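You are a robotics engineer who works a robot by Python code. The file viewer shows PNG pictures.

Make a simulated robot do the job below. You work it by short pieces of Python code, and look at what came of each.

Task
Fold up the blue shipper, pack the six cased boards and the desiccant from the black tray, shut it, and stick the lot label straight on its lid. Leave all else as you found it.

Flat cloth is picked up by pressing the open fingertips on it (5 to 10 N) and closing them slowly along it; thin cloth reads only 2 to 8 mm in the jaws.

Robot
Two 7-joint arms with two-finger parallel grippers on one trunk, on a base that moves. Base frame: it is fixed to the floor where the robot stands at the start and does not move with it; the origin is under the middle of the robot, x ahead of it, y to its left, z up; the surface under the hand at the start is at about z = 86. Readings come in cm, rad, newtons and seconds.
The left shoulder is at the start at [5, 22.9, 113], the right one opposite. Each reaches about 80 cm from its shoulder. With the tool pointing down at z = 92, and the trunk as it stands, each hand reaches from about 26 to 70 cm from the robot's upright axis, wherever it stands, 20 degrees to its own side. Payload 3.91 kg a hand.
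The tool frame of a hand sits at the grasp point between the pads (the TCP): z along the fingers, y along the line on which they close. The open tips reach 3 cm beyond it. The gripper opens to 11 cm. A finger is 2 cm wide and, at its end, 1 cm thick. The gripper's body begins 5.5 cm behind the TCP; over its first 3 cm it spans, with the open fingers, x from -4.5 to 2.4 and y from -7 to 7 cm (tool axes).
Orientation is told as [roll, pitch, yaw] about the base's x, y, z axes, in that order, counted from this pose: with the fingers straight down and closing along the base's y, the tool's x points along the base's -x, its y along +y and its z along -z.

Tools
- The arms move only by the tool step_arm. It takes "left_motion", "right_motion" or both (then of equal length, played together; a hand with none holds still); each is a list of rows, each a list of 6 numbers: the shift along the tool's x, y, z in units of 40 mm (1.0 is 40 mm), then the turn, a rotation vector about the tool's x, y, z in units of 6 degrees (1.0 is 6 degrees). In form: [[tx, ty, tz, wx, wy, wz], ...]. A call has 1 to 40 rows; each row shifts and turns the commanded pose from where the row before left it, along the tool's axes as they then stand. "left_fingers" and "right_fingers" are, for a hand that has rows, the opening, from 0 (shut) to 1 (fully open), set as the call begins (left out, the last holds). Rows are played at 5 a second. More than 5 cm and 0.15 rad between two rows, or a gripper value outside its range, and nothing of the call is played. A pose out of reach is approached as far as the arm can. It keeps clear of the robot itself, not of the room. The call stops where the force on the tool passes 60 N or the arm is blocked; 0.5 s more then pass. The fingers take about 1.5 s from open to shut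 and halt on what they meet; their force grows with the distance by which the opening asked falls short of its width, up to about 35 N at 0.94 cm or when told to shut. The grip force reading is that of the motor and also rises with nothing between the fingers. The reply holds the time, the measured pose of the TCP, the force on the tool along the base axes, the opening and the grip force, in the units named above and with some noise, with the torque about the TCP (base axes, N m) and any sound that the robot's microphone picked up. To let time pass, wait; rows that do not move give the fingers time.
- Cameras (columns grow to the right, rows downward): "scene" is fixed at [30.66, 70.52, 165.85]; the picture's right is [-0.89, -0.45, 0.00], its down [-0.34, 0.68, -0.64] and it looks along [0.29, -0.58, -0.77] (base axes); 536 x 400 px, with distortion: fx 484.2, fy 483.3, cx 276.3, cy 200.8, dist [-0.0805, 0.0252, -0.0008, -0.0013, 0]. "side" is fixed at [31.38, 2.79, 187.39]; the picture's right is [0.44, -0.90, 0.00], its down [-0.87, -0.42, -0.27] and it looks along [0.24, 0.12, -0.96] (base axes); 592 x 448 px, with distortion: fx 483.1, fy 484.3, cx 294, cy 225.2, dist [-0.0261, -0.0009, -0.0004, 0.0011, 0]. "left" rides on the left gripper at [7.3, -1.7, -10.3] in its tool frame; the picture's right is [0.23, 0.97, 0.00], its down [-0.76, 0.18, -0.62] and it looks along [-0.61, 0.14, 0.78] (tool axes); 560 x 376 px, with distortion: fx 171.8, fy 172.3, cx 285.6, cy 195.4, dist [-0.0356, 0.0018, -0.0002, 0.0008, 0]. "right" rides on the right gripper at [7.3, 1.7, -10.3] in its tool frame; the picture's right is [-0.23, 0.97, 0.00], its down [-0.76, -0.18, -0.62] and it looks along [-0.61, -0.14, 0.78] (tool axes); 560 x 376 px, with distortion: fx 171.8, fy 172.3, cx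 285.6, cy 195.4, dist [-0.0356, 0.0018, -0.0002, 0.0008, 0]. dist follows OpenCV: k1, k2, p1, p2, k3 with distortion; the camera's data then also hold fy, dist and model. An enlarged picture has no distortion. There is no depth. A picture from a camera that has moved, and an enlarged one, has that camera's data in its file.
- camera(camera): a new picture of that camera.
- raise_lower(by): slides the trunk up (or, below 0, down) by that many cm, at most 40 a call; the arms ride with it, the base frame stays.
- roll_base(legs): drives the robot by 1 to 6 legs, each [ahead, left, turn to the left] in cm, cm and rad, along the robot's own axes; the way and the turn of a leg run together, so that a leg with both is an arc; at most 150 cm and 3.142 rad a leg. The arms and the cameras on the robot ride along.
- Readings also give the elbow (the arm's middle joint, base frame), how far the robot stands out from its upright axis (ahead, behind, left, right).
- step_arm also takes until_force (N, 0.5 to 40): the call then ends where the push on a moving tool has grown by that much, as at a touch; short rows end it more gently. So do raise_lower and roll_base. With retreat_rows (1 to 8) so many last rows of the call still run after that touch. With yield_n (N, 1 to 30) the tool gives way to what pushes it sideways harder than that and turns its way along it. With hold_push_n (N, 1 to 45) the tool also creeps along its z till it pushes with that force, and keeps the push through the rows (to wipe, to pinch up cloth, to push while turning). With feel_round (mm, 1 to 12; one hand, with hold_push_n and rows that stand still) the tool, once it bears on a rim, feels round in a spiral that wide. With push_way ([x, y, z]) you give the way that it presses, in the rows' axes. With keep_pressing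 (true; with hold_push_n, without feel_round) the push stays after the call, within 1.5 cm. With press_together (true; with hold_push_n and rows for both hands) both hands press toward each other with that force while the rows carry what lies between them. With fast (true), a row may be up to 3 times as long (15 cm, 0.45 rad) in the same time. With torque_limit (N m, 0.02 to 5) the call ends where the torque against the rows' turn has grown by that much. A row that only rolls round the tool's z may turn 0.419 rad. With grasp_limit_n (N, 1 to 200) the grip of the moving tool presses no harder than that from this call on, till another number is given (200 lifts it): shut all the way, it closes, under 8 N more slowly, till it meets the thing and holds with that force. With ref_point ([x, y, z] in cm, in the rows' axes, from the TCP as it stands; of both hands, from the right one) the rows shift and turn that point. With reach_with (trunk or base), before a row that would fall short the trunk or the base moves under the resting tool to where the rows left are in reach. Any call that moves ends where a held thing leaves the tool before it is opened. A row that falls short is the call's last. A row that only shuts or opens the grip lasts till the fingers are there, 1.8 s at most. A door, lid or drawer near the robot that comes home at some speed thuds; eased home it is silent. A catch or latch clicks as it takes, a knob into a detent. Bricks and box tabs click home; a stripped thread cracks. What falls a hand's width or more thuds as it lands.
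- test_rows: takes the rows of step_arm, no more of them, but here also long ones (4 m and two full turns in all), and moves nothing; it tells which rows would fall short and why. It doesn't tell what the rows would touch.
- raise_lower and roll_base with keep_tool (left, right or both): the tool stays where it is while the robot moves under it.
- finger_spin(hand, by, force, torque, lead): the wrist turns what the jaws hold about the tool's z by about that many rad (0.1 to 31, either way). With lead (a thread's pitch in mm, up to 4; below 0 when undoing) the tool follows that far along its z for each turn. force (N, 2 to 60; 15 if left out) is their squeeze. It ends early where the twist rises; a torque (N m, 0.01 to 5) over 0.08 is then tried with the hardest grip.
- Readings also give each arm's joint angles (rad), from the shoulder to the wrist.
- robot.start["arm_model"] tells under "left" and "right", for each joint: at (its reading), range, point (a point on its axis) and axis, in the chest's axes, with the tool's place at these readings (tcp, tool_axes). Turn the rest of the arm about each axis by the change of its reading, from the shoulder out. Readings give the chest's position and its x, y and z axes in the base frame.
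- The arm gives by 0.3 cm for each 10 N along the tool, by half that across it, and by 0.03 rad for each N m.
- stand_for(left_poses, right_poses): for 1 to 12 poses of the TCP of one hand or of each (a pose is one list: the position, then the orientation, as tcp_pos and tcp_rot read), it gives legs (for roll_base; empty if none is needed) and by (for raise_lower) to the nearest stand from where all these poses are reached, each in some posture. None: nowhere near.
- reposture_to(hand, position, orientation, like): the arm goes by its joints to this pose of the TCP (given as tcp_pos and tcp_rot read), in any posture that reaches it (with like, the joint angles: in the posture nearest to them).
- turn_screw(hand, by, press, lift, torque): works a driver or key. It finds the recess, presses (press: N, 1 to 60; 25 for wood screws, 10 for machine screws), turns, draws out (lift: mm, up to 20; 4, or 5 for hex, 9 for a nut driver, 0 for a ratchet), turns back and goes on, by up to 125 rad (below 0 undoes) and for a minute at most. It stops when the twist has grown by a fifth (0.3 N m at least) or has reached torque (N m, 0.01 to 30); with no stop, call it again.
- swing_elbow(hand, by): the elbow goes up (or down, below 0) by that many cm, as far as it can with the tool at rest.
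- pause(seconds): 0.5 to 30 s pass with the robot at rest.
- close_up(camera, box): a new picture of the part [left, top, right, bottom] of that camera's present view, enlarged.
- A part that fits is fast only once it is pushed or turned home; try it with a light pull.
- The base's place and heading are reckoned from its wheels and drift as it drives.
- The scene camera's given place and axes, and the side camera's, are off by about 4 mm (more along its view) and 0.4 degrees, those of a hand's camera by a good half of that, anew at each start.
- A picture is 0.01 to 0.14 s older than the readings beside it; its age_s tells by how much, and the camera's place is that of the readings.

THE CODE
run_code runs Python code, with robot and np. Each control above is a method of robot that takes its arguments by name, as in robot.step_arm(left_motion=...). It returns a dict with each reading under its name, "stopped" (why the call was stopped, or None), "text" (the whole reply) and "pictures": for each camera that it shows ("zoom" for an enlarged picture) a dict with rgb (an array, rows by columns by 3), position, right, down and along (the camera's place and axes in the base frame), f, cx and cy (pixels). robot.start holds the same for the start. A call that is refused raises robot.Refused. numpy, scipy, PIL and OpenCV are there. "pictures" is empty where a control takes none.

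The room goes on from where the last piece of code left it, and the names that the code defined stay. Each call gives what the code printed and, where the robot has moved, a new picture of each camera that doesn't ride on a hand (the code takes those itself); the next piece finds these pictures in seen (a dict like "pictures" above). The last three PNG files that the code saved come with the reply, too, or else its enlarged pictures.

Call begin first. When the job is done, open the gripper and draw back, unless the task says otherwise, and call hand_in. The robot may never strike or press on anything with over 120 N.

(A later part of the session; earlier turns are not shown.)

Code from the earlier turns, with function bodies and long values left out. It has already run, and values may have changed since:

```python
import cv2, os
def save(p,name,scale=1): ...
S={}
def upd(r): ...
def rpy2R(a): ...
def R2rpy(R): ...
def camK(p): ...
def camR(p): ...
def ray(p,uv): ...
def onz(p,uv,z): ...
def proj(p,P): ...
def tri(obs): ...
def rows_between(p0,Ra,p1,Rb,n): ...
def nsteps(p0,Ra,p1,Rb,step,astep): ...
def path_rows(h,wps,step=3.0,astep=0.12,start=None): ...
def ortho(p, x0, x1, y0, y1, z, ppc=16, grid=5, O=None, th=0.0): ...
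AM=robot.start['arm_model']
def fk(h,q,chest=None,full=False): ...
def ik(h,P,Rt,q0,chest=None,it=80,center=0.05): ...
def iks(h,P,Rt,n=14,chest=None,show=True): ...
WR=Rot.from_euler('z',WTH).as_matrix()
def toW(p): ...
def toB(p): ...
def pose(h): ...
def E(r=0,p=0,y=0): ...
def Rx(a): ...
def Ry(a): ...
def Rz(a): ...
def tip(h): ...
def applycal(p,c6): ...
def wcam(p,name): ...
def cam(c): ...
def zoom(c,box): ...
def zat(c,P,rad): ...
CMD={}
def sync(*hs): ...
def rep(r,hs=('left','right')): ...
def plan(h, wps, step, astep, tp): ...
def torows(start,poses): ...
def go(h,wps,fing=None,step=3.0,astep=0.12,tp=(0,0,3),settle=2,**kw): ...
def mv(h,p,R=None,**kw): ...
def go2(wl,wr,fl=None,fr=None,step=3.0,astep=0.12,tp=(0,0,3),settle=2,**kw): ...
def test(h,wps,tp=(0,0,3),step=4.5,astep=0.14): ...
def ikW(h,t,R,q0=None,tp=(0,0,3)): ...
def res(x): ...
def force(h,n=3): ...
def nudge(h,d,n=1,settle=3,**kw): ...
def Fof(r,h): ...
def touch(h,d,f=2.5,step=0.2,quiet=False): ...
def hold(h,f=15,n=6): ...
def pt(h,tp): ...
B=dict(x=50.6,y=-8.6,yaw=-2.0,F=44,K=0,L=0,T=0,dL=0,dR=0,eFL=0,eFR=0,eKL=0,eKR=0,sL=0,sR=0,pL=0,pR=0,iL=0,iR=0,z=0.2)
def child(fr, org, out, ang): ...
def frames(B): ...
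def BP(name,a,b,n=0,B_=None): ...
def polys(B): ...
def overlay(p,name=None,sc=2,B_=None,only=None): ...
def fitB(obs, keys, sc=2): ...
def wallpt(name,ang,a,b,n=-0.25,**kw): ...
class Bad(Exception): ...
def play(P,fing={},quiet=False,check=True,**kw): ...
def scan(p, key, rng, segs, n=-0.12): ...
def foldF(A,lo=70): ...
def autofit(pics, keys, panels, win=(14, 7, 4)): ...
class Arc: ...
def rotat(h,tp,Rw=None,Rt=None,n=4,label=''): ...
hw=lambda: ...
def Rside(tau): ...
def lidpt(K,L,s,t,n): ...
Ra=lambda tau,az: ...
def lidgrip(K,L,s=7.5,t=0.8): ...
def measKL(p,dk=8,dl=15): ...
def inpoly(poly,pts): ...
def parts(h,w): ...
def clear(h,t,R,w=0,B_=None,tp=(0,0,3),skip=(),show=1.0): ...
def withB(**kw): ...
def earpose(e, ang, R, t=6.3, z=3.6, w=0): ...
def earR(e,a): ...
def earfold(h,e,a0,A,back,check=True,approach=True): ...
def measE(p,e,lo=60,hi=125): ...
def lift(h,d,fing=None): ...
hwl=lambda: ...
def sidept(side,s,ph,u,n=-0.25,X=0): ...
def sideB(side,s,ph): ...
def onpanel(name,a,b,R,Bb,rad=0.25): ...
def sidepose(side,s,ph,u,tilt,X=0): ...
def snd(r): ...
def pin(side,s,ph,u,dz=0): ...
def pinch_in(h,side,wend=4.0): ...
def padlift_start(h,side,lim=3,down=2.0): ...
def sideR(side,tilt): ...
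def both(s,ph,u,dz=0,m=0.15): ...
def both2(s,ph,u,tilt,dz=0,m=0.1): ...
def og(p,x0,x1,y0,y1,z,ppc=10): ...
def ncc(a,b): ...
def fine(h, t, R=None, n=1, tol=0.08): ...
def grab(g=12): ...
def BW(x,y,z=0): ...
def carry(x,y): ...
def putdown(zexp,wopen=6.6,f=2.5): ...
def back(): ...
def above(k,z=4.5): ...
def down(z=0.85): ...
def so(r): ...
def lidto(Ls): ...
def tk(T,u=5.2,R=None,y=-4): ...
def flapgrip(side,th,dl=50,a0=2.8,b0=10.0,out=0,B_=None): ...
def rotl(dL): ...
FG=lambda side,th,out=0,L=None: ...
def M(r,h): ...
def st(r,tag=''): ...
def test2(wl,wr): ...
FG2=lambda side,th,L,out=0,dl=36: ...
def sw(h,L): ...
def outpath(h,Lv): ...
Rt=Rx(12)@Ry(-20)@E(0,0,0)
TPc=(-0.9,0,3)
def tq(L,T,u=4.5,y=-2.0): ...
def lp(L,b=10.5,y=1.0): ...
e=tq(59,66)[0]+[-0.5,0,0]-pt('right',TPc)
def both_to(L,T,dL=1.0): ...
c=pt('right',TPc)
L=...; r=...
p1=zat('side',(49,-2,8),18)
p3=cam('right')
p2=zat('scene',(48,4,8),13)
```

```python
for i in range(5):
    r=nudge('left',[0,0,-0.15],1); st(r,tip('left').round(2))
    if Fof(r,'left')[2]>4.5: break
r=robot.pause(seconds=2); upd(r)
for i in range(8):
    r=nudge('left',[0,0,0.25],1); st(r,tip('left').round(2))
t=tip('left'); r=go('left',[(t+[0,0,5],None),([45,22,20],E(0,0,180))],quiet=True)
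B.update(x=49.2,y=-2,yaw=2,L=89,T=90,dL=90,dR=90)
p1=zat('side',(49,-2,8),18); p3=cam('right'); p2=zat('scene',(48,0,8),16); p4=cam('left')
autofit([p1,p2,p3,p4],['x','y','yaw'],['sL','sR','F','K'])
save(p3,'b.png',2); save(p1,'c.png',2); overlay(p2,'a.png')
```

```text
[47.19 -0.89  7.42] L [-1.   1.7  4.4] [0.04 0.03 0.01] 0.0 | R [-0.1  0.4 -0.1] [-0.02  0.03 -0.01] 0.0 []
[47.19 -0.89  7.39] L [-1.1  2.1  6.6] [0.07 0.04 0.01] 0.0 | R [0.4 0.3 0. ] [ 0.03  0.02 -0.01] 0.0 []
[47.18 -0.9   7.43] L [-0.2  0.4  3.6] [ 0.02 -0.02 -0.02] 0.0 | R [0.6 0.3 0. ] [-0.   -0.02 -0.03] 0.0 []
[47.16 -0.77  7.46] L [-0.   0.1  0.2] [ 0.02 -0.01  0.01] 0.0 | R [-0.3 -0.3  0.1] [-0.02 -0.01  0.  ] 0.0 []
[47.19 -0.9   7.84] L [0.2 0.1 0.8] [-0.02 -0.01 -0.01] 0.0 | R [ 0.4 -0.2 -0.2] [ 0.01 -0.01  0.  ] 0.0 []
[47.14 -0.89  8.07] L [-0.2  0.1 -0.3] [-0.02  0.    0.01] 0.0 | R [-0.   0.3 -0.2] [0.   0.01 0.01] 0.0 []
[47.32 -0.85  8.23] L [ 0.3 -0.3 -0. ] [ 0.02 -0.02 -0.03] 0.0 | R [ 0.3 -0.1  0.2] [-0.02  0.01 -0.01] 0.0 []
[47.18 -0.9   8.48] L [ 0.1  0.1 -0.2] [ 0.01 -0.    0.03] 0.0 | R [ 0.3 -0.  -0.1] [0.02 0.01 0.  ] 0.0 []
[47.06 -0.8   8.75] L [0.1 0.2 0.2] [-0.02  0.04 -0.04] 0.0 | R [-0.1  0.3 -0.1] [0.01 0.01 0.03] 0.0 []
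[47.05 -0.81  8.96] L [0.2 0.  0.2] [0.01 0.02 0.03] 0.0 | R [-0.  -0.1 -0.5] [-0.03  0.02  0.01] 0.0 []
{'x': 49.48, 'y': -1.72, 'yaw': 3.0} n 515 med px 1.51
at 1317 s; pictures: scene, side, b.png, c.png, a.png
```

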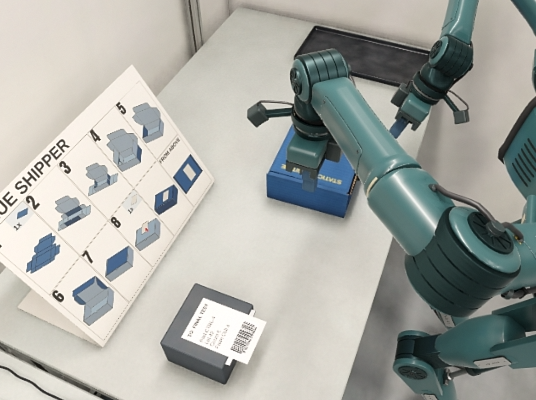

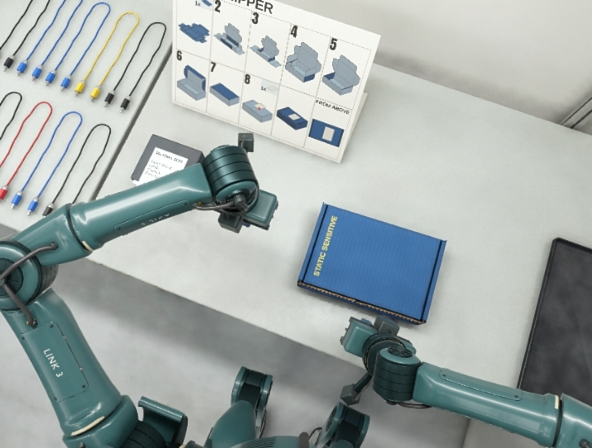

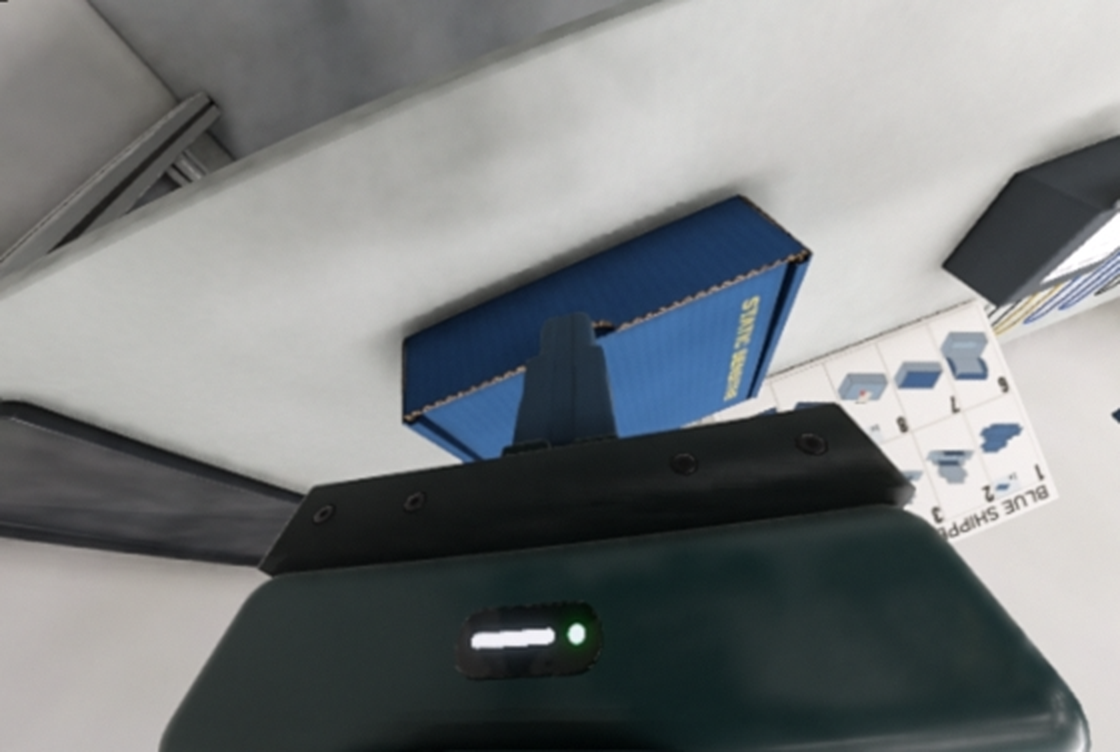

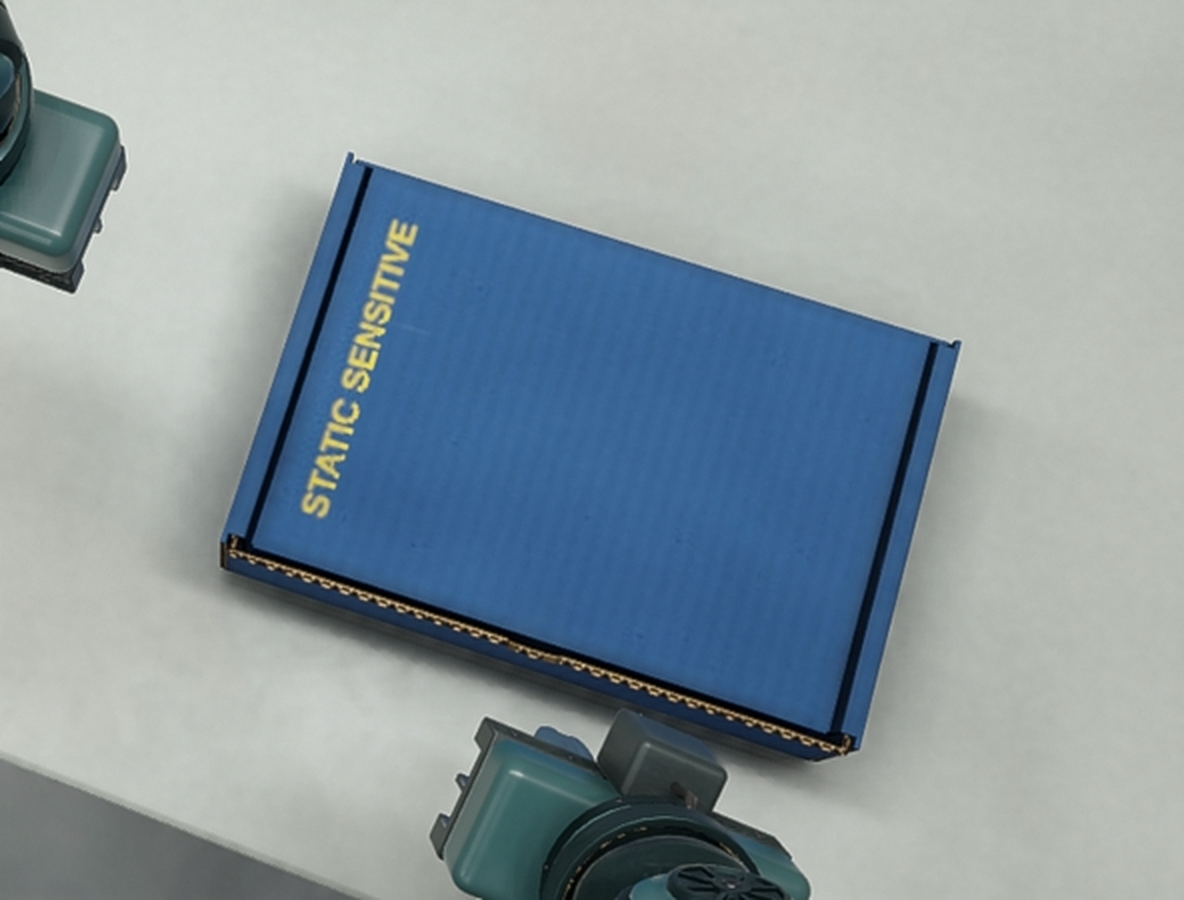

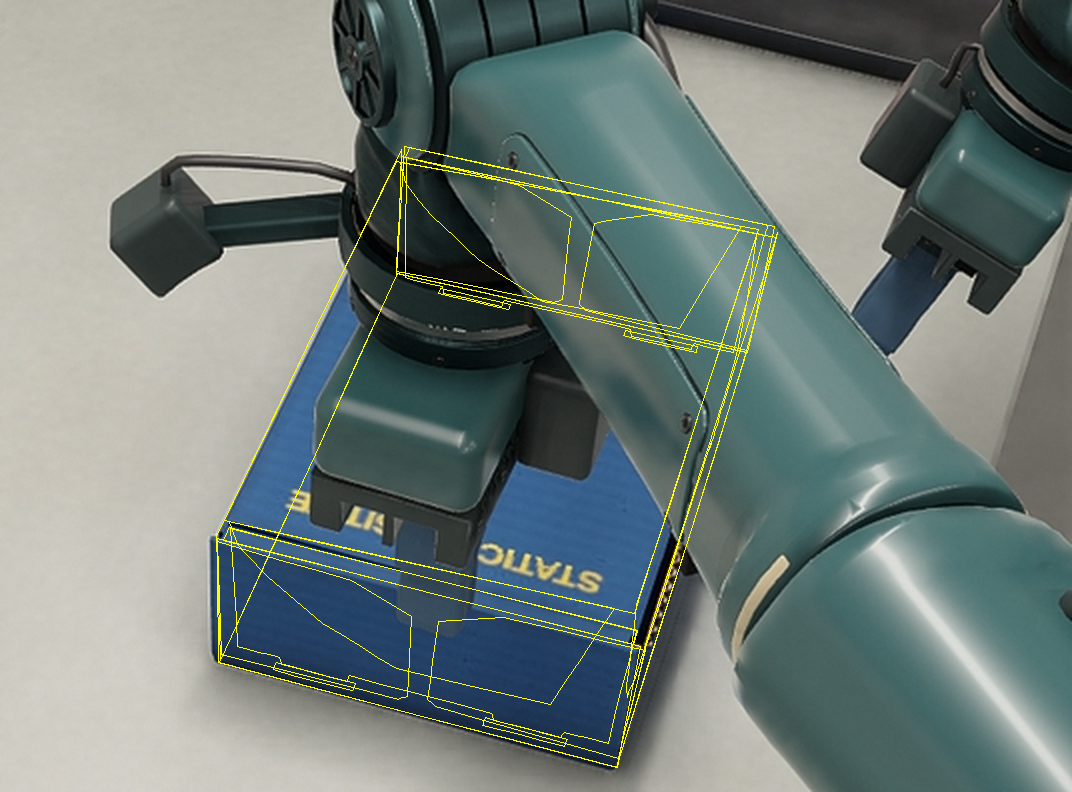

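```python
r=go('right',[([35,-12,16],Rt),([38,-30,20],E(0,0,-10))],quiet=True)
r=mv('left',[42,22,22],E(0,0,180),quiet=True)
ps=zat('side',(53,45,6),10); pc=zat('scene',(53,45,6),10)
save(ps,'a.png',2); save(pc,'b.png',2)
p4=cam('left'); save(p4,'c.png',2)
```

```text
at 1320 s; pictures: scene, side, a.png, b.png, c.png
```

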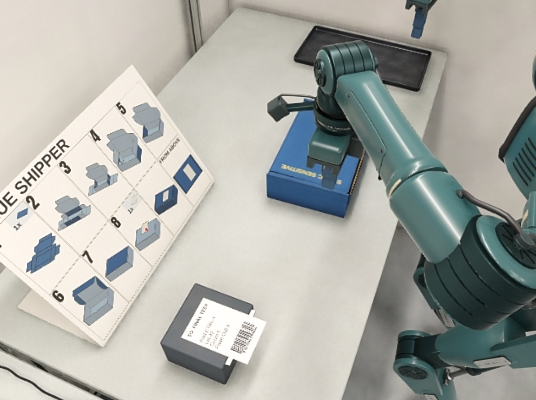

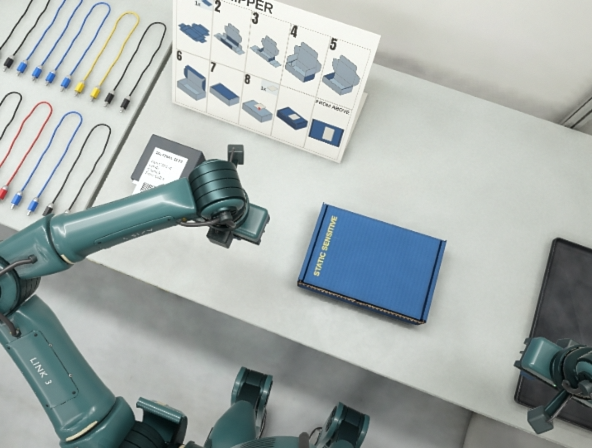

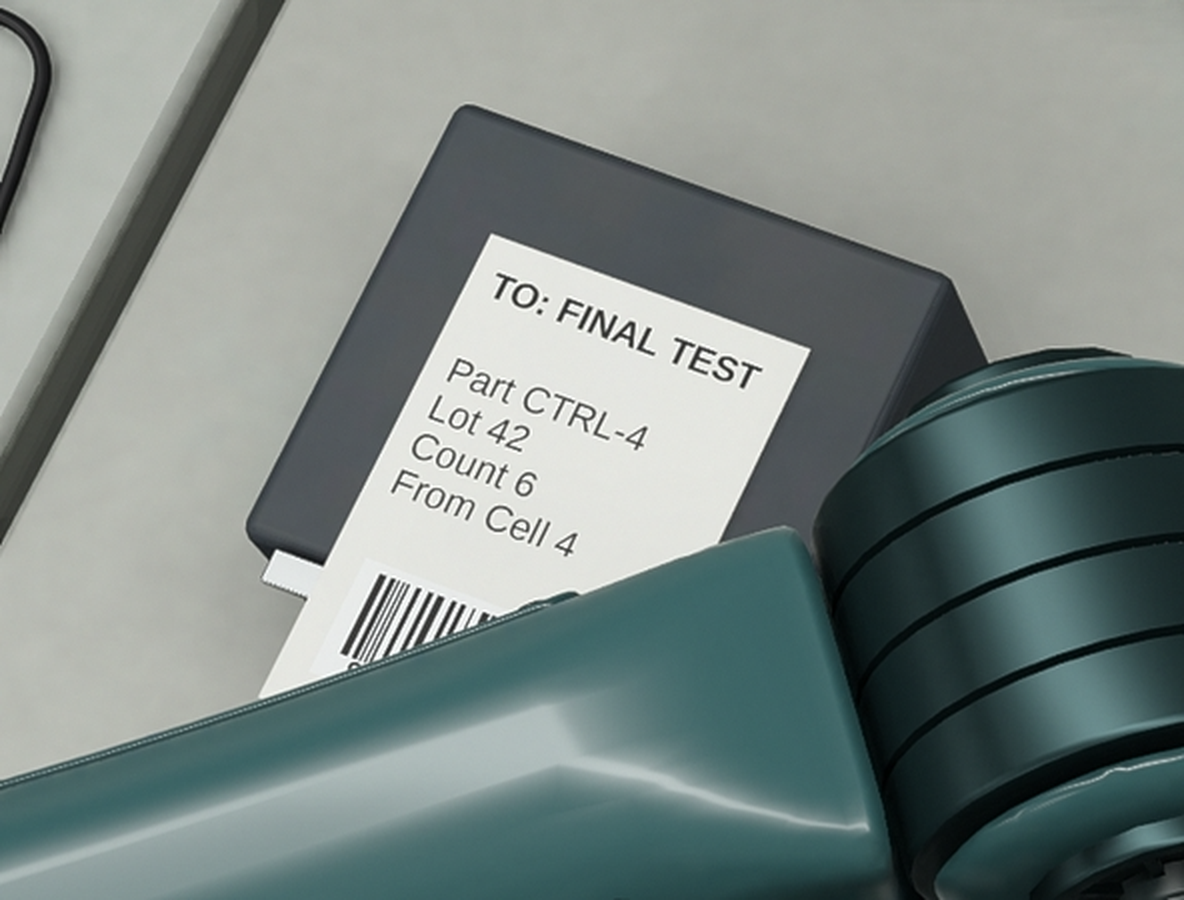

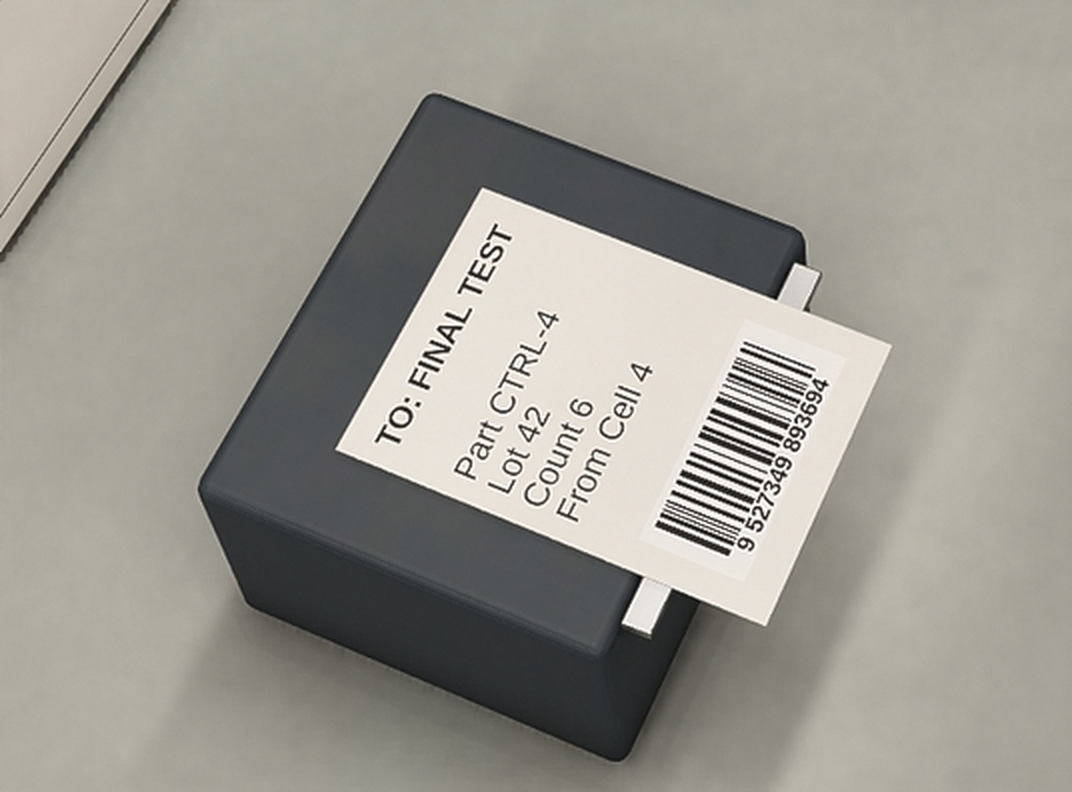

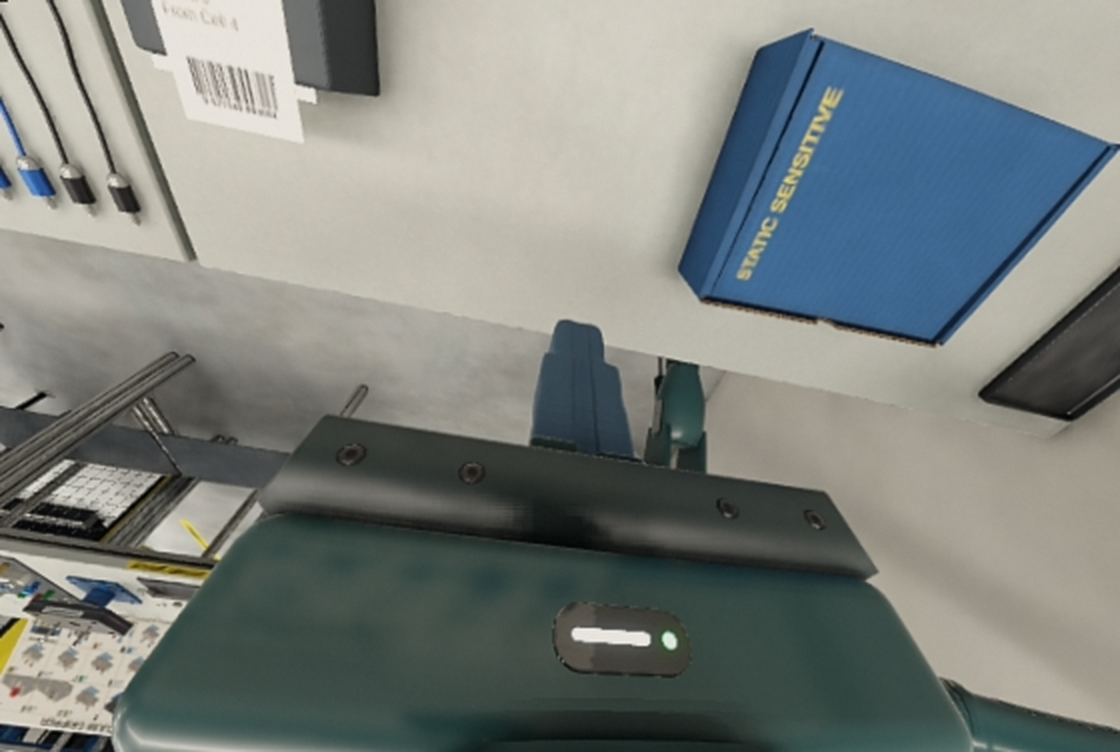

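```python
r=mv('left',[38,8,22],E(0,0,180),quiet=True)
ps=zat('side',(53,45,6),10); pc=zat('scene',(53,45,6),10)
def labelquad(p,thr=None,seed=None):
    im=p['rgb'].astype(float); g=im.min(2)
    m=(g>(thr or 200)).astype(np.uint8); m=cv2.morphologyEx(m,cv2.MORPH_CLOSE,np.ones((3,3)))
    n,lab,stt,_=cv2.connectedComponentsWithStats(m); k=1+np.argmax(stt[1:,4]); m=(lab==k).astype(np.uint8)
    cs,_=cv2.findContours(m,cv2.RETR_EXTERNAL,cv2.CHAIN_APPROX_NONE); m=np.zeros_like(m); cv2.drawContours(m,cs,-1,1,-1)
    m=cv2.morphologyEx(m,cv2.MORPH_OPEN,np.ones((25,25))) | 0
    return cs
save(ps,'a.png',2); save(pc,'b.png',2)
print(ps['rgb'][200,300],ps['rgb'][400,100],pc['rgb'][150,300],pc['rgb'][350,480])
```

```text
[224 224 218] [182 184 177] [230 223 214] [179 175 165]
at 1322 s; pictures: scene, side, a.png, b.png
```

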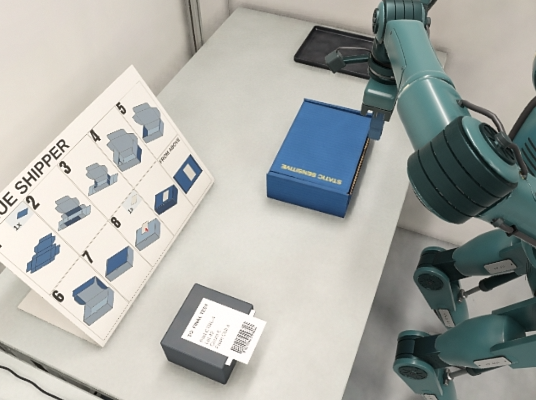

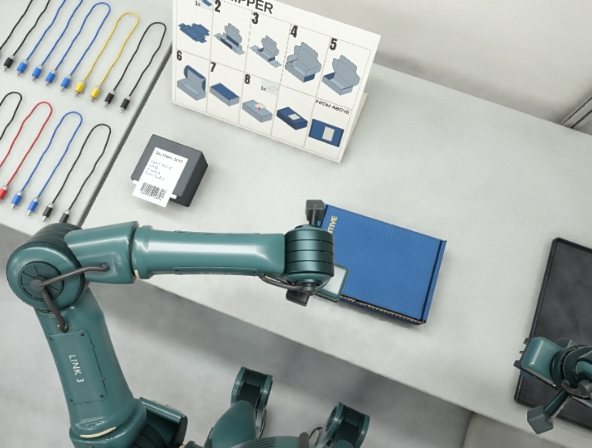

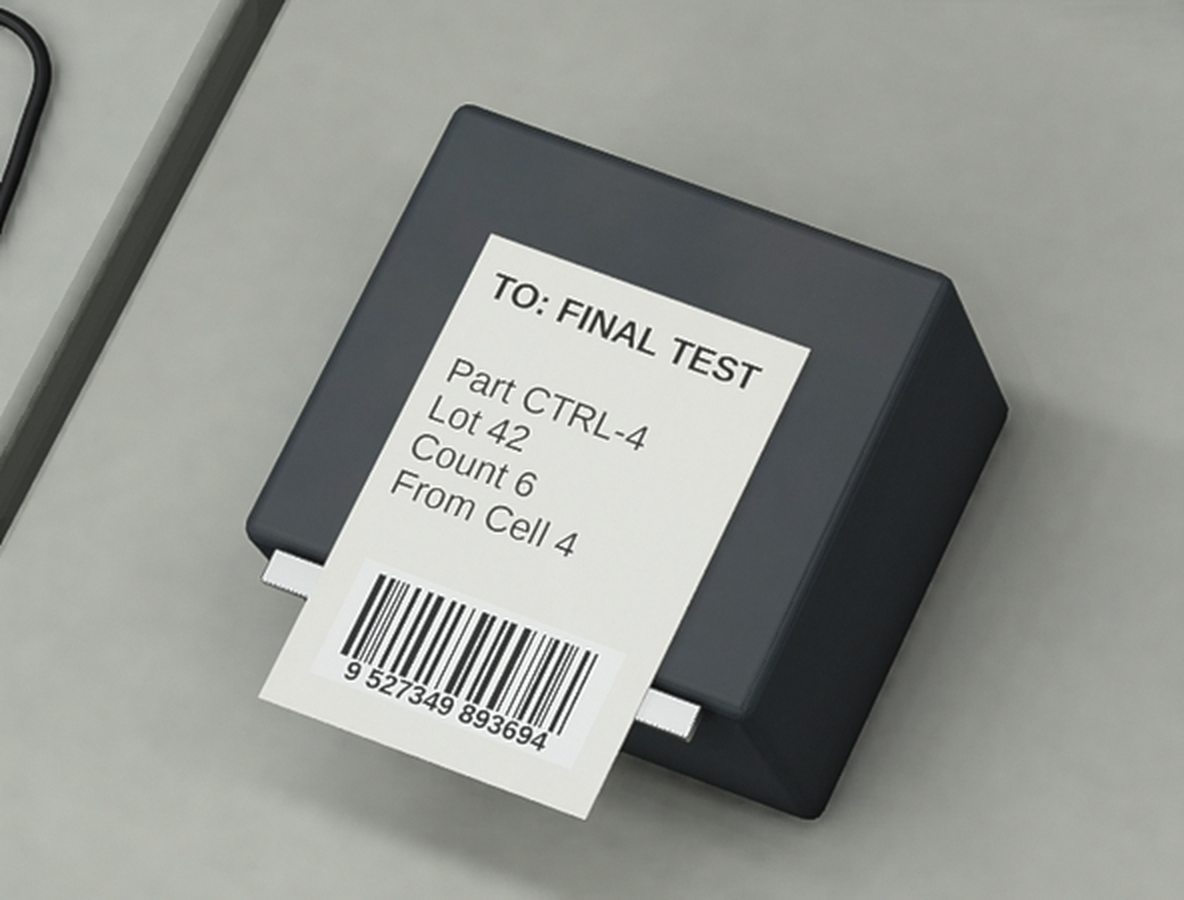

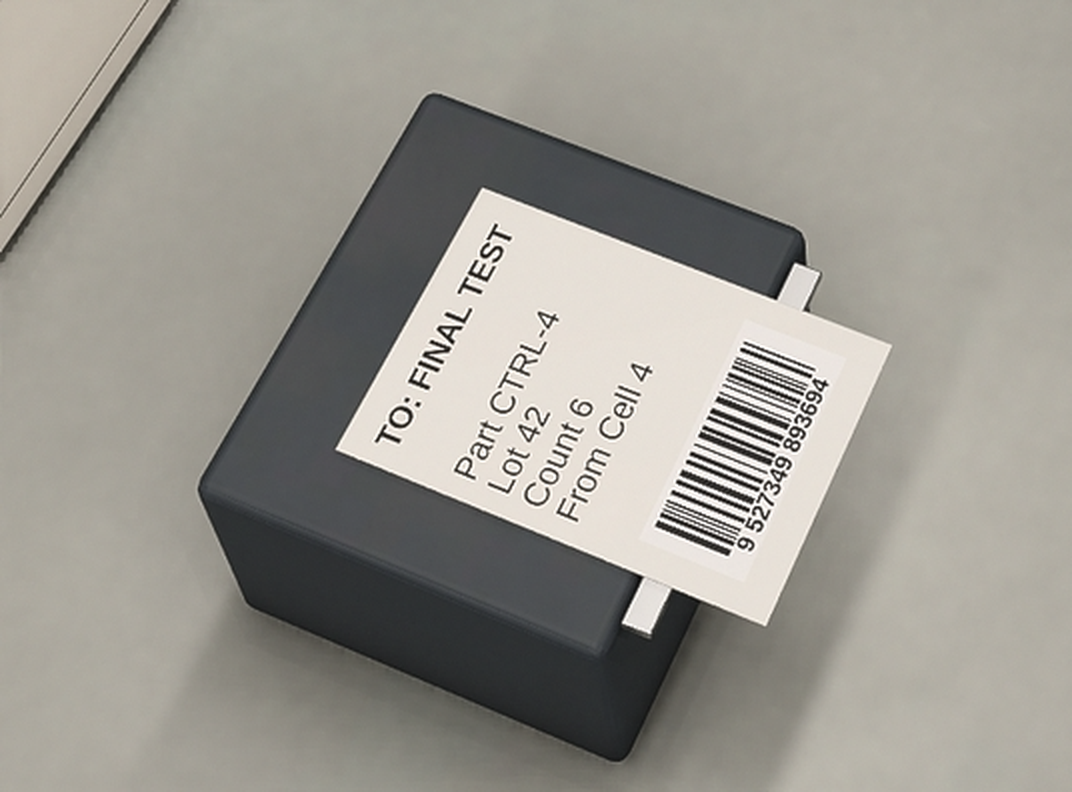

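```python
h2=lambda uv:(np.array(uv,float)+.5)/2-.5
pts={'FL':((491,233),(335,451)),'FR':((811,349),(482,187)),'NL':((258,697),(767,626)),'NR':((585,821),(892,345)),
'barL':((262,578),(652,634)),'barR':((689,737),(821,271)),'prFL':((464,103),(199,486)),'prFR':((948,274),(431,93)),'prNL':((246,528),(603,654)),'prNR':((746,715),(803,232))}
LP={}
for k,(a,b) in pts.items():
    X,e_=tri([(ps,h2(a)),(pc,h2(b))]); LP[k]=X; print(k,X.round(2),np.round(e_,2))
d=(LP['FL']+LP['FR']-LP['NL']-LP['NR'])/2; w_=(LP['FL']+LP['NL']-LP['FR']-LP['NR'])/2
print('len',np.linalg.norm(d),'yaw',np.degrees(np.arctan2(d[1],d[0])),'wid',np.linalg.norm(w_),'yaw',np.degrees(np.arctan2(w_[1],w_[0]))-90)
# label place on the sign's "from above" picture
Hm=cv2.getPerspectiveTransform(np.float32([(625,404),(997,536),(932,744),(571,613)]),np.float32([(8.6,13),(8.6,-13),(-8.6,-13),(-8.6,13)]))
print(cv2.perspectiveTransform(np.float32([[(773,495),(882,534),(843,675),(735,635)]]),Hm).round(2))
```

```text
FL [56.51 48.8   7.43] [0.01 0.01]
FR [56.45 41.17  7.49] [0.02 0.02]
NL [45.1  48.85  7.48] [0.01 0.01]
NR [45.06 41.26  7.45] [0.03 0.03]
barL [47.54 49.99  7.38] [0.01 0.01]
barR [47.52 40.03  7.35] [0.02 0.02]
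prFL [59.17 50.74  7.27] [0.01 0.01]
prFR [59.07 39.15  7.35] [0.05 0.05]
prNL [48.43 50.82  7.34] [0.04 0.04]
prNR [48.41 39.15  7.23] [0.01 0.01]
len 11.402971404531518 yaw -0.35609210844071904 wid 7.60905338367137 yaw -0.3707327162569243
[[[ 5.78  1.89]
  [ 5.77 -5.76]
  [-5.8  -5.95]
  [-5.73  1.8 ]]]
at 1322 s; pictures: none, as the robot has not moved
```

```python
print(np.round(AM['left']['range'],2))
def Rlab(gam,pitch,side):
    # tool z level with heading gam, y vertical; side=+1: camera to the left; then tipped nose-down about the world Y
    z=Rz(gam)[:,0]; x=side*Rz(gam)[:,1]; R=np.column_stack([x,np.cross(z,x),z]); return Ry(pitch)@R
def ikq(h,t,R,q0,dz=0):
    ch=None
    q,e_,m,el=ik(h,toB(np.array(t)-R@np.array([0,0,3.])-[0,0,dz]),WR@R,q0); return q,e_,m,toW(el)+[0,0,dz]
q0=np.array(S['left_joint angles']); print(q0)
for dz in (0,10):
  for side in (1,-1):
    for gam in (0,-25,-45):
        # walk there from the present posture
        out=[]
        q=q0
        for f in (0.25,0.5,0.75,1):
            R=Rlab(gam,6+(1-f)*60,side); q,e_,m,el=ikq('left',[46.5,45,8.5+(1-f)*10],R,q,dz)
        out.append((e_,m,el.round(0),q.round(1)))
        for y in (30,15,-4):
            q,e_,m,el=ikq('left',[45.3,y,9.3],Rlab(gam,10,side),q,dz); out.append((e_,m,el.round(0),q.round(1)))
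        print('dz',dz,'side',side,'gam',gam,' | '.join('%.1f %.2f'%(o[0],o[1]) for o in out),out[0][2],out[0][3],out[-1][2],out[-1][3])
```

```text
[[-1.15  2.97]
 [-0.4   2.57]
 [-2.57  2.57]
 [ 0.03  2.51]
 [-2.86  2.86]
 [-2.01  2.01]
 [-3.    3.  ]]
[ 2.29   0.487 -1.874  1.833 -0.948  1.482  1.21 ]
dz 0 side 1 gam 0 6.1 0.00 | 24.9 0.00 | 43.0 0.00 | 83.9 0.00 [-5. 43.  6.] [ 2.7  2.5 -2.6  2.1 -2.3  0.3  1.5] [-2. 41.  3.] [ 2.8  2.6 -2.6  2.5 -2.9  1.3  3. ]
dz 0 side 1 gam -25 0.0 0.74 | 0.0 0.28 | 0.0 0.10 | 0.0 0.00 [ 3. 54. 29.] [ 0.7  1.7 -1.4  1.8  0.9  0.7 -1.1] [34. 33. 22.] [ 1.4  0.4 -2.   2.2  2.9  1.4 -2.8]
dz 0 side 1 gam -45 0.0 0.98 | 0.0 0.55 | 0.0 0.29 | 0.0 0.33 [ 6. 54. 26.] [ 0.6  1.6 -1.1  1.4  0.4  1.  -0.5] [14. 33. -1.] [ 0.3  0.4 -0.7  2.2  0.2 -0.6 -1.2]
dz 0 side -1 gam 0 6.5 0.00 | 24.9 0.00 | 43.0 0.00 | 0.0 0.10 [-5. 44.  6.] [ 2.6  2.4 -2.6  2.1 -2.3  0.3 -1.5] [32. 13. 37.] [ 1.9 -0.3 -2.3  2.  -2.5  1.8  1. ]
dz 0 side -1 gam -25 1.0 0.00 | 0.0 0.28 | 0.0 0.10 | 0.0 0.31 [-2. 46.  7.] [ 2.8  2.4 -2.6  1.8 -1.   0.7 -2.7] [35. 29. 29.] [ 1.7  0.2 -2.2  2.2 -0.2 -1.5 -2.5]
dz 0 side -1 gam -45 20.4 0.00 | 24.6 0.00 | 58.3 0.00 | 72.6 0.00 [ 6. 54. 26.] [ 0.7  1.6 -1.3  1.4  0.4  1.  -3. ] [15. 10. 53.] [ 2.8 -0.4 -2.6  2.4  2.4  1.7 -3. ]
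dz 10 side 1 gam 0 0.0 0.61 | 0.0 0.32 | 0.0 0.33 | 0.0 0.44 [ 8. 54. 34.] [ 1.   1.5 -2.   1.9 -1.2 -0.9  1.1] [11. 23.  7.] [ 0.2  0.  -1.1  1.8 -1.1 -1.2 -0.4]
dz 10 side 1 gam -25 0.0 0.98 | 0.0 0.51 | 0.0 0.35 | 0.0 0.22 [ 7. 54. 33.] [ 0.3  1.5 -1.2  1.5  1.   0.8 -1.2] [30. 33. 23.] [ 1.1  0.4 -2.   2.   2.6  1.3 -2.8]
dz 10 side 1 gam -45 0.0 0.89 | 0.0 0.77 | 0.0 0.52 | 0.0 0.57 [ 9. 53. 29.] [ 0.3  1.3 -1.   1.2  0.3  1.1 -0.6] [10. 34.  8.] [ 0.1  0.4 -0.8  1.9  0.2 -0.3 -1.3]
dz 10 side -1 gam 0 22.8 0.00 | 39.9 0.00 | 45.5 0.00 | 70.6 0.00 [-7. 44. 17.] [ 2.6  2.4 -2.6  1.9 -1.9 -0.  -2. ] [-1. 41. 12.] [ 2.9  2.6 -2.6  2.5 -2.9  1.  -0.6]
dz 10 side -1 gam -25 5.4 0.00 | 24.2 0.00 | 53.8 0.00 | 70.9 0.00 [ 0. 41. 12.] [ 2.9  2.6 -2.6  1.5 -1.1  0.9 -3. ] [-2. 41. 13.] [ 2.8  2.6 -2.6  2.5 -2.9  0.8 -1.2]
dz 10 side -1 gam -45 1.2 0.00 | 0.0 0.23 | 0.0 0.41 | 0.0 0.44 [10. 39. 11.] [ 0.1  0.5  0.7  1.2 -1.4  1.6 -3. ] [ 4. 26.  6.] [-0.1  0.1 -0.5  1.9 -2.4  0.5 -2.1]
at 1322 s; pictures: none, as the robot has not moved
```

```python
for dz in (0,6,12):
  for side in (1,-1):
    for gam in (0,-12):
        q=np.array([1.,1.5,-2.,1.9,-1.2,-0.9,1.1 if side==1 else -2.0]); out=[]
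        for t,p_ in (([42,45,8.7],4),([46.5,45,8.2],4),([44,45,14],10),([43,25,13],10),([45.3,-4,9.3],10),([40,-4,10],10)):
            q,e_,m,el=ikq('left',t,Rlab(gam,p_,side),q,dz); out.append((e_,m,el.round(0),q.round(1)))
        print('dz',dz,'side',side,'gam',gam,' | '.join('%.1f %.2f'%(o[0],o[1]) for o in out),'\n      ',out[1][2],out[1][3],out[4][2],out[4][3])
print(r['text'].split('trunk travel')[1].split('\n')[0])
```

```text
dz 0 side 1 gam 0 0.0 0.33 | 0.0 0.44 | 0.0 0.26 | 7.5 0.00 | 0.0 0.35 | 0.0 0.32 
       [ 4. 54. 30.] [ 0.4  1.7 -1.2  2.1 -1.1 -0.8  1. ] [14. 20. -2.] [ 0.3 -0.  -1.1  2.  -1.  -1.4 -0.7]
dz 0 side 1 gam -12 0.0 0.47 | 0.0 0.57 | 0.0 0.40 | 3.9 0.00 | 0.0 0.38 | 0.0 0.26 
       [ 4. 54. 31.] [ 0.3  1.7 -1.1  1.9 -1.6 -0.7  1.5] [15. 25. -2.] [ 0.3  0.1 -1.1  2.1 -0.7 -1.2 -0.7]
dz 0 side -1 gam 0 0.0 0.33 | 0.0 0.44 | 0.0 0.26 | 7.3 0.00 | 0.0 0.15 | 0.0 0.05 
       [ 5. 54. 30.] [ 0.3  1.7 -1.   2.1 -1.1 -0.8 -2.1] [34. 16. 33.] [ 1.8 -0.2 -2.2  2.   0.5 -1.9 -2.3]
dz 0 side -1 gam -12 0.0 0.47 | 0.0 0.57 | 0.0 0.40 | 3.9 0.00 | 0.0 0.26 | 0.0 0.10 
       [ 4. 54. 31.] [ 0.4  1.7 -1.1  1.9 -1.6 -0.7 -1.7] [35. 22. 31.] [ 1.7  0.  -2.2  2.1  0.1 -1.8 -2.4]
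dz 6 side 1 gam 0 0.0 0.48 | 0.0 0.58 | 0.0 0.35 | 0.0 0.03 | 0.0 0.42 | 0.0 0.40 
       [ 6. 54. 31.] [ 0.3  1.6 -1.1  1.9 -1.2 -0.9  1.1] [12. 22.  3.] [ 0.2  0.  -1.1  1.9 -1.  -1.3 -0.5]
dz 6 side 1 gam -12 0.0 0.61 | 0.0 0.71 | 0.0 0.49 | 0.0 0.07 | 0.0 0.50 | 0.0 0.38 
       [ 6. 54. 32.] [ 0.3  1.6 -1.1  1.8 -1.6 -0.8  1.5] [13. 27.  4.] [ 0.3  0.2 -1.1  2.  -0.8 -1.1 -0.5]
dz 6 side -1 gam 0 0.0 0.48 | 0.0 0.58 | 0.0 0.35 | 0.0 0.03 | 0.0 0.08 | 1.4 0.00 
       [ 6. 54. 31.] [ 0.3  1.6 -1.1  1.9 -1.2 -0.9 -2.1] [35. 19. 29.] [ 1.5 -0.1 -2.2  1.9  0.1 -1.9 -2.5]
dz 6 side -1 gam -12 0.0 0.61 | 0.0 0.71 | 0.0 0.49 | 0.0 0.07 | 0.0 0.27 | 0.0 0.08 
       [ 6. 54. 32.] [ 0.3  1.6 -1.1  1.8 -1.6 -0.8 -1.7] [35. 25. 27.] [ 1.4  0.1 -2.2  2.  -0.2 -1.7 -2.6]
dz 12 side 1 gam 0 0.0 0.65 | 0.0 0.75 | 0.0 0.48 | 0.0 0.19 | 0.0 0.46 | 0.0 0.45 
       [ 7. 53. 32.] [ 0.2  1.4 -1.1  1.8 -1.4 -0.9  1.1] [11. 23.  9.] [ 0.2  0.1 -1.1  1.8 -1.1 -1.2 -0.3]
dz 12 side 1 gam -12 0.0 0.78 | 0.0 0.88 | 0.0 0.61 | 0.0 0.23 | 0.0 0.62 | 0.0 0.53 
       [ 7. 53. 33.] [ 0.3  1.4 -1.2  1.6 -1.7 -0.8  1.5] [12. 28. 10.] [ 0.2  0.2 -1.1  1.9 -1.  -1.  -0.3]
dz 12 side -1 gam 0 0.0 0.65 | 0.0 0.75 | 0.0 0.48 | 0.0 0.19 | 0.0 0.16 | 0.0 0.01 
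       [ 7. 53. 33.] [ 0.2  1.4 -1.2  1.8 -1.4 -0.9 -2. ] [32. 22. 25.] [ 1.1  0.  -2.1  1.8 -0.2 -1.9 -2.7]
dz 12 side -1 gam -12 0.0 0.78 | 0.0 0.88 | 0.0 0.61 | 0.0 0.23 | 0.0 0.32 | 0.0 0.22 
       [ 7. 53. 33.] [ 0.3  1.4 -1.2  1.6 -1.7 -0.8 -1.6] [32. 27. 26.] [ 1.2  0.2 -2.1  1.9 -0.4 -1.6 -2.7]
 left (down, up): [-35.2, 15.1]
at 1322 s; pictures: none, as the robot has not moved
```

```python
r=upd(robot.raise_lower(by=12)); sync(); rep(r)
r=mv('left',[45,36,28],E(0,0,180),quiet=True)
GAM=-12
Rk=Rlab(GAM,8,1); tk_=np.array([43,44,22.])
q,e_,m,el=ikq('left',tk_,Rk,np.array([0.3,1.4,-1.2,1.6,-1.7,-0.8,1.5])); print(q.round(2),e_,m,el)
rpy=R2rpy(WR@Rk); print(rpy, S['left_tcp_rot'], R2rpy(WR@pose('left')[1]))
```

```text
left tip [38.21  8.44 33.97] rpy [  0.3   0.1 179.7] F [-0.8 -0.   0. ] M [-0.02  0.01  0.04] w 0.0 g 21.7 elb [26. 36. 57.]
right tip [ 37.97 -29.99  32.19] rpy [  0.1   0.6 -10.3] F [-0.8  0.6 -0.8] M [ 0.01 -0.02  0.01] w 0.0 g 26.9 elb [ 16. -50.  49.]
[ 0.28  1.92 -1.12  2.09 -1.51 -0.73  1.5 ] 4.263192469245633e-14 0.4183451496498458 [ 2.72864225 52.59583852 47.97883431]
[ 1.43418292 -0.02893975 -1.69098938] [0.0, -0.005, -3.057] [ 0.    -0.005 -3.057]
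at 1327 s; pictures: scene, side
```

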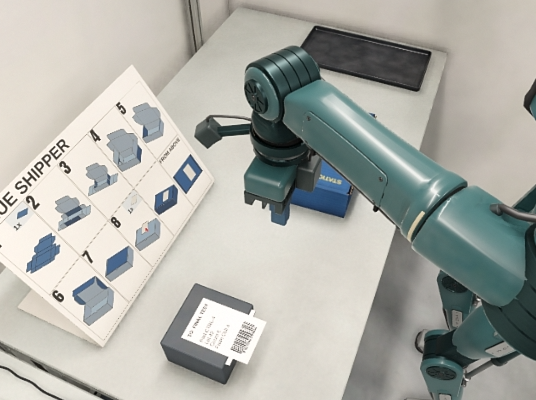

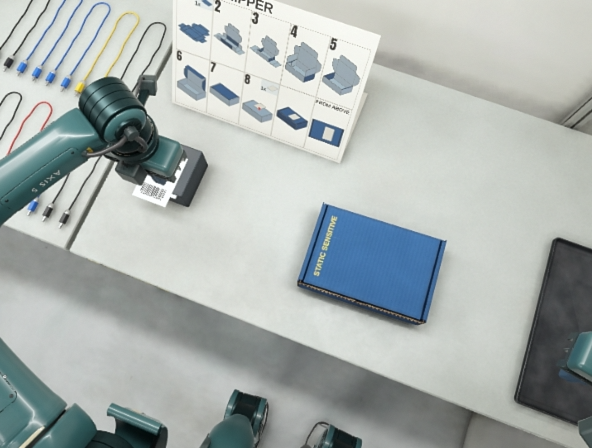

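```python
q1=q; q0=np.array(S['left_joint angles']); print(q0)
ok=True
for f in np.linspace(0,1,9):
    p_,R_,pts_,ax_=fk('left',q0+(q1-q0)*f,None,True); t_=toW(p_+3*R_[:,2]); print(round(f,2),t_.round(0),toW(pts_[3]).round(0),toW(pts_[5]).round(0))
    if t_[0]>62 or t_[2]<16: ok=False
if ok:
    r=upd(robot.reposture_to(hand='left',position=[float(v) for v in toB(tk_-3*Rk[:,2])],orientation=[float(v) for v in rpy],like=[float(v) for v in q1])); sync(); rep(r,['left']); print(S['left_joint angles'])
```

```text
[ 2.232  1.056 -2.103  1.667 -1.257  1.604  0.518]
0.0 [45. 36. 28.] [18. 49. 49.] [45. 36. 50.]
0.12 [47. 33. 22.] [17. 51. 44.] [45. 38. 43.]
0.25 [49. 32. 17.] [15. 52. 40.] [42. 40. 37.]
0.38 [49. 33. 14.] [12. 53. 38.] [39. 42. 32.]
0.5 [49. 35. 13.] [ 9. 54. 38.] [35. 44. 28.]
0.62 [48. 39. 13.] [ 5. 54. 39.] [31. 46. 25.]
0.75 [46. 42. 15.] [ 3. 54. 41.] [27. 47. 24.]
0.88 [45. 44. 18.] [ 2. 53. 44.] [24. 48. 24.]
1.0 [43. 44. 22.] [ 3. 53. 48.] [22. 49. 25.]
at 1327 s; pictures: none, as the robot has not moved
```

```python
r=mv('left',[45,36,38],E(0,0,180),quiet=True)
tk_=np.array([46,44,29.]); q1,e_,m,el=ikq('left',tk_,Rk,q1); print(q1.round(2),e_,m,el)
q0=np.array(S['left_joint angles']); ok=True
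for f in np.linspace(0,1,9):
    p_,R_,pts_,ax_=fk('left',q0+(q1-q0)*f,None,True); t_=toW(p_+3*R_[:,2]); print(round(f,2),t_.round(0),toW(pts_[3]).round(0),toW(pts_[5]).round(0))
    if t_[0]>62 or t_[2]<18: ok=False
if ok:
    r=upd(robot.reposture_to(hand='left',position=[float(v) for v in toB(tk_-3*Rk[:,2])],orientation=[float(v) for v in rpy],like=[float(v) for v in q1])); sync(); rep(r,['left']); print(S['left_joint angles'])
```

```text
[ 0.49  1.97 -1.03  2.12 -1.46 -0.47  1.57] 4.6898787873013897e-14 0.39413876891779154 [ 0.2071213  52.27493697 49.04690475]
0.0 [45. 36. 38.] [18. 48. 52.] [45. 36. 60.]
0.12 [48. 34. 31.] [18. 50. 47.] [46. 39. 52.]
0.25 [50. 33. 26.] [16. 52. 43.] [44. 41. 46.]
0.38 [52. 34. 22.] [13. 53. 40.] [42. 44. 40.]
0.5 [52. 37. 21.] [ 9. 54. 39.] [38. 46. 36.]
0.62 [51. 40. 21.] [ 5. 54. 39.] [34. 48. 33.]
0.75 [49. 43. 22.] [ 2. 54. 41.] [30. 49. 31.]
0.88 [48. 45. 25.] [ 0. 53. 45.] [27. 49. 31.]
1.0 [46. 44. 29.] [ 0. 52. 49.] [25. 49. 32.]
left tip [46.02 43.95 29.  ] rpy [  82.    -1.9 -101.7] F [ 0.1 -0.7 -0.8] M [-0.02 -0.02  0.03] w 0.0 g 21.6 elb [-0. 52. 49.]
[0.51, 1.972, -1.052, 2.126, -1.457, -0.464, 1.56]
at 1332 s; pictures: scene, side
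```

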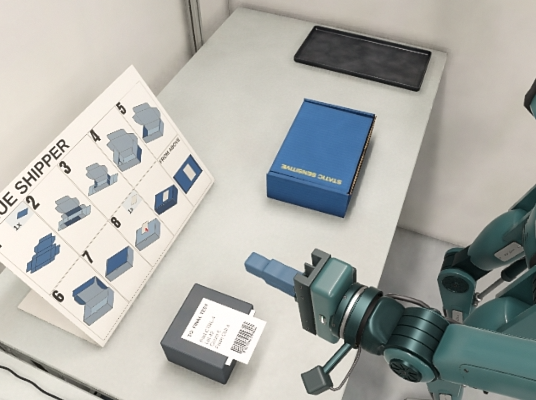

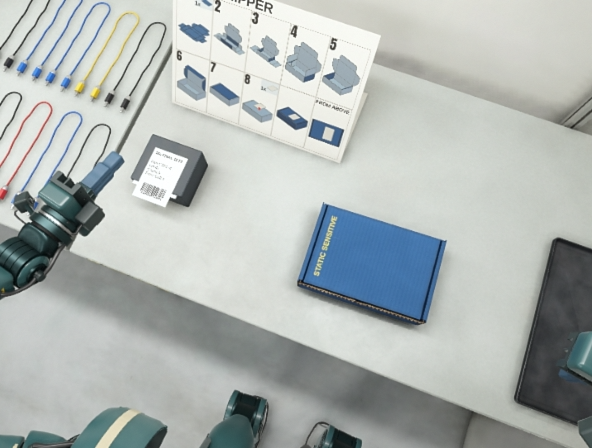

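```python
YL=-0.36
def RL(yaw,pitch): return Rz(yaw)@Rlab(GAM,pitch,1)
wp=[([42,45.9,12],RL(YL,6)),([42.5,45.9,8.4],RL(YL,3)),([46.45,45.05,8.0],RL(YL,3)),([46,45,14],RL(YL,8)),([47,25,14],RL(0,8)),([46,-4,13],RL(3,8)),([45.3,-4,9.3],RL(3,10)),([40,-3,10],RL(3,10))]
ps_=plan('left',wp,4.5,0.12,(0,0,3)); print(len(ps_),robot.test_rows(left_motion=torows(CMD['left'],ps_))['text'][:600])
r=go('left',[wp[0]],fing=2.6/11,settle=3)
r=go('left',[([42.5,45.9,9.0],RL(YL,4))],step=0.5,until_force=3,settle=2)
print(S['left_joint angles'])
save(cam('left'),'a.png',2); save(zat('scene',(42,46,6),14),'b.png',2)
```

```text
23 every row is in reach
left tip [42.05 46.04 11.9 ] rpy [  84.3   -1.1 -102.2] F [-0.1  0.4 -0.5] M [ 0.02 -0.02  0.  ] w 2.59 g 0.1 elb [ 5. 54. 39.]
left tip [42.56 45.91  8.91] rpy [  85.9   -0.6 -102.4] F [0.1 0.2 0.1] M [-0.03 -0.01  0.01] w 2.59 g 0.0 elb [ 6. 54. 36.]
[0.312, 1.522, -1.349, 1.702, -1.73, -0.942, 1.506]
at 1336 s; pictures: scene, side, a.png, b.png
```

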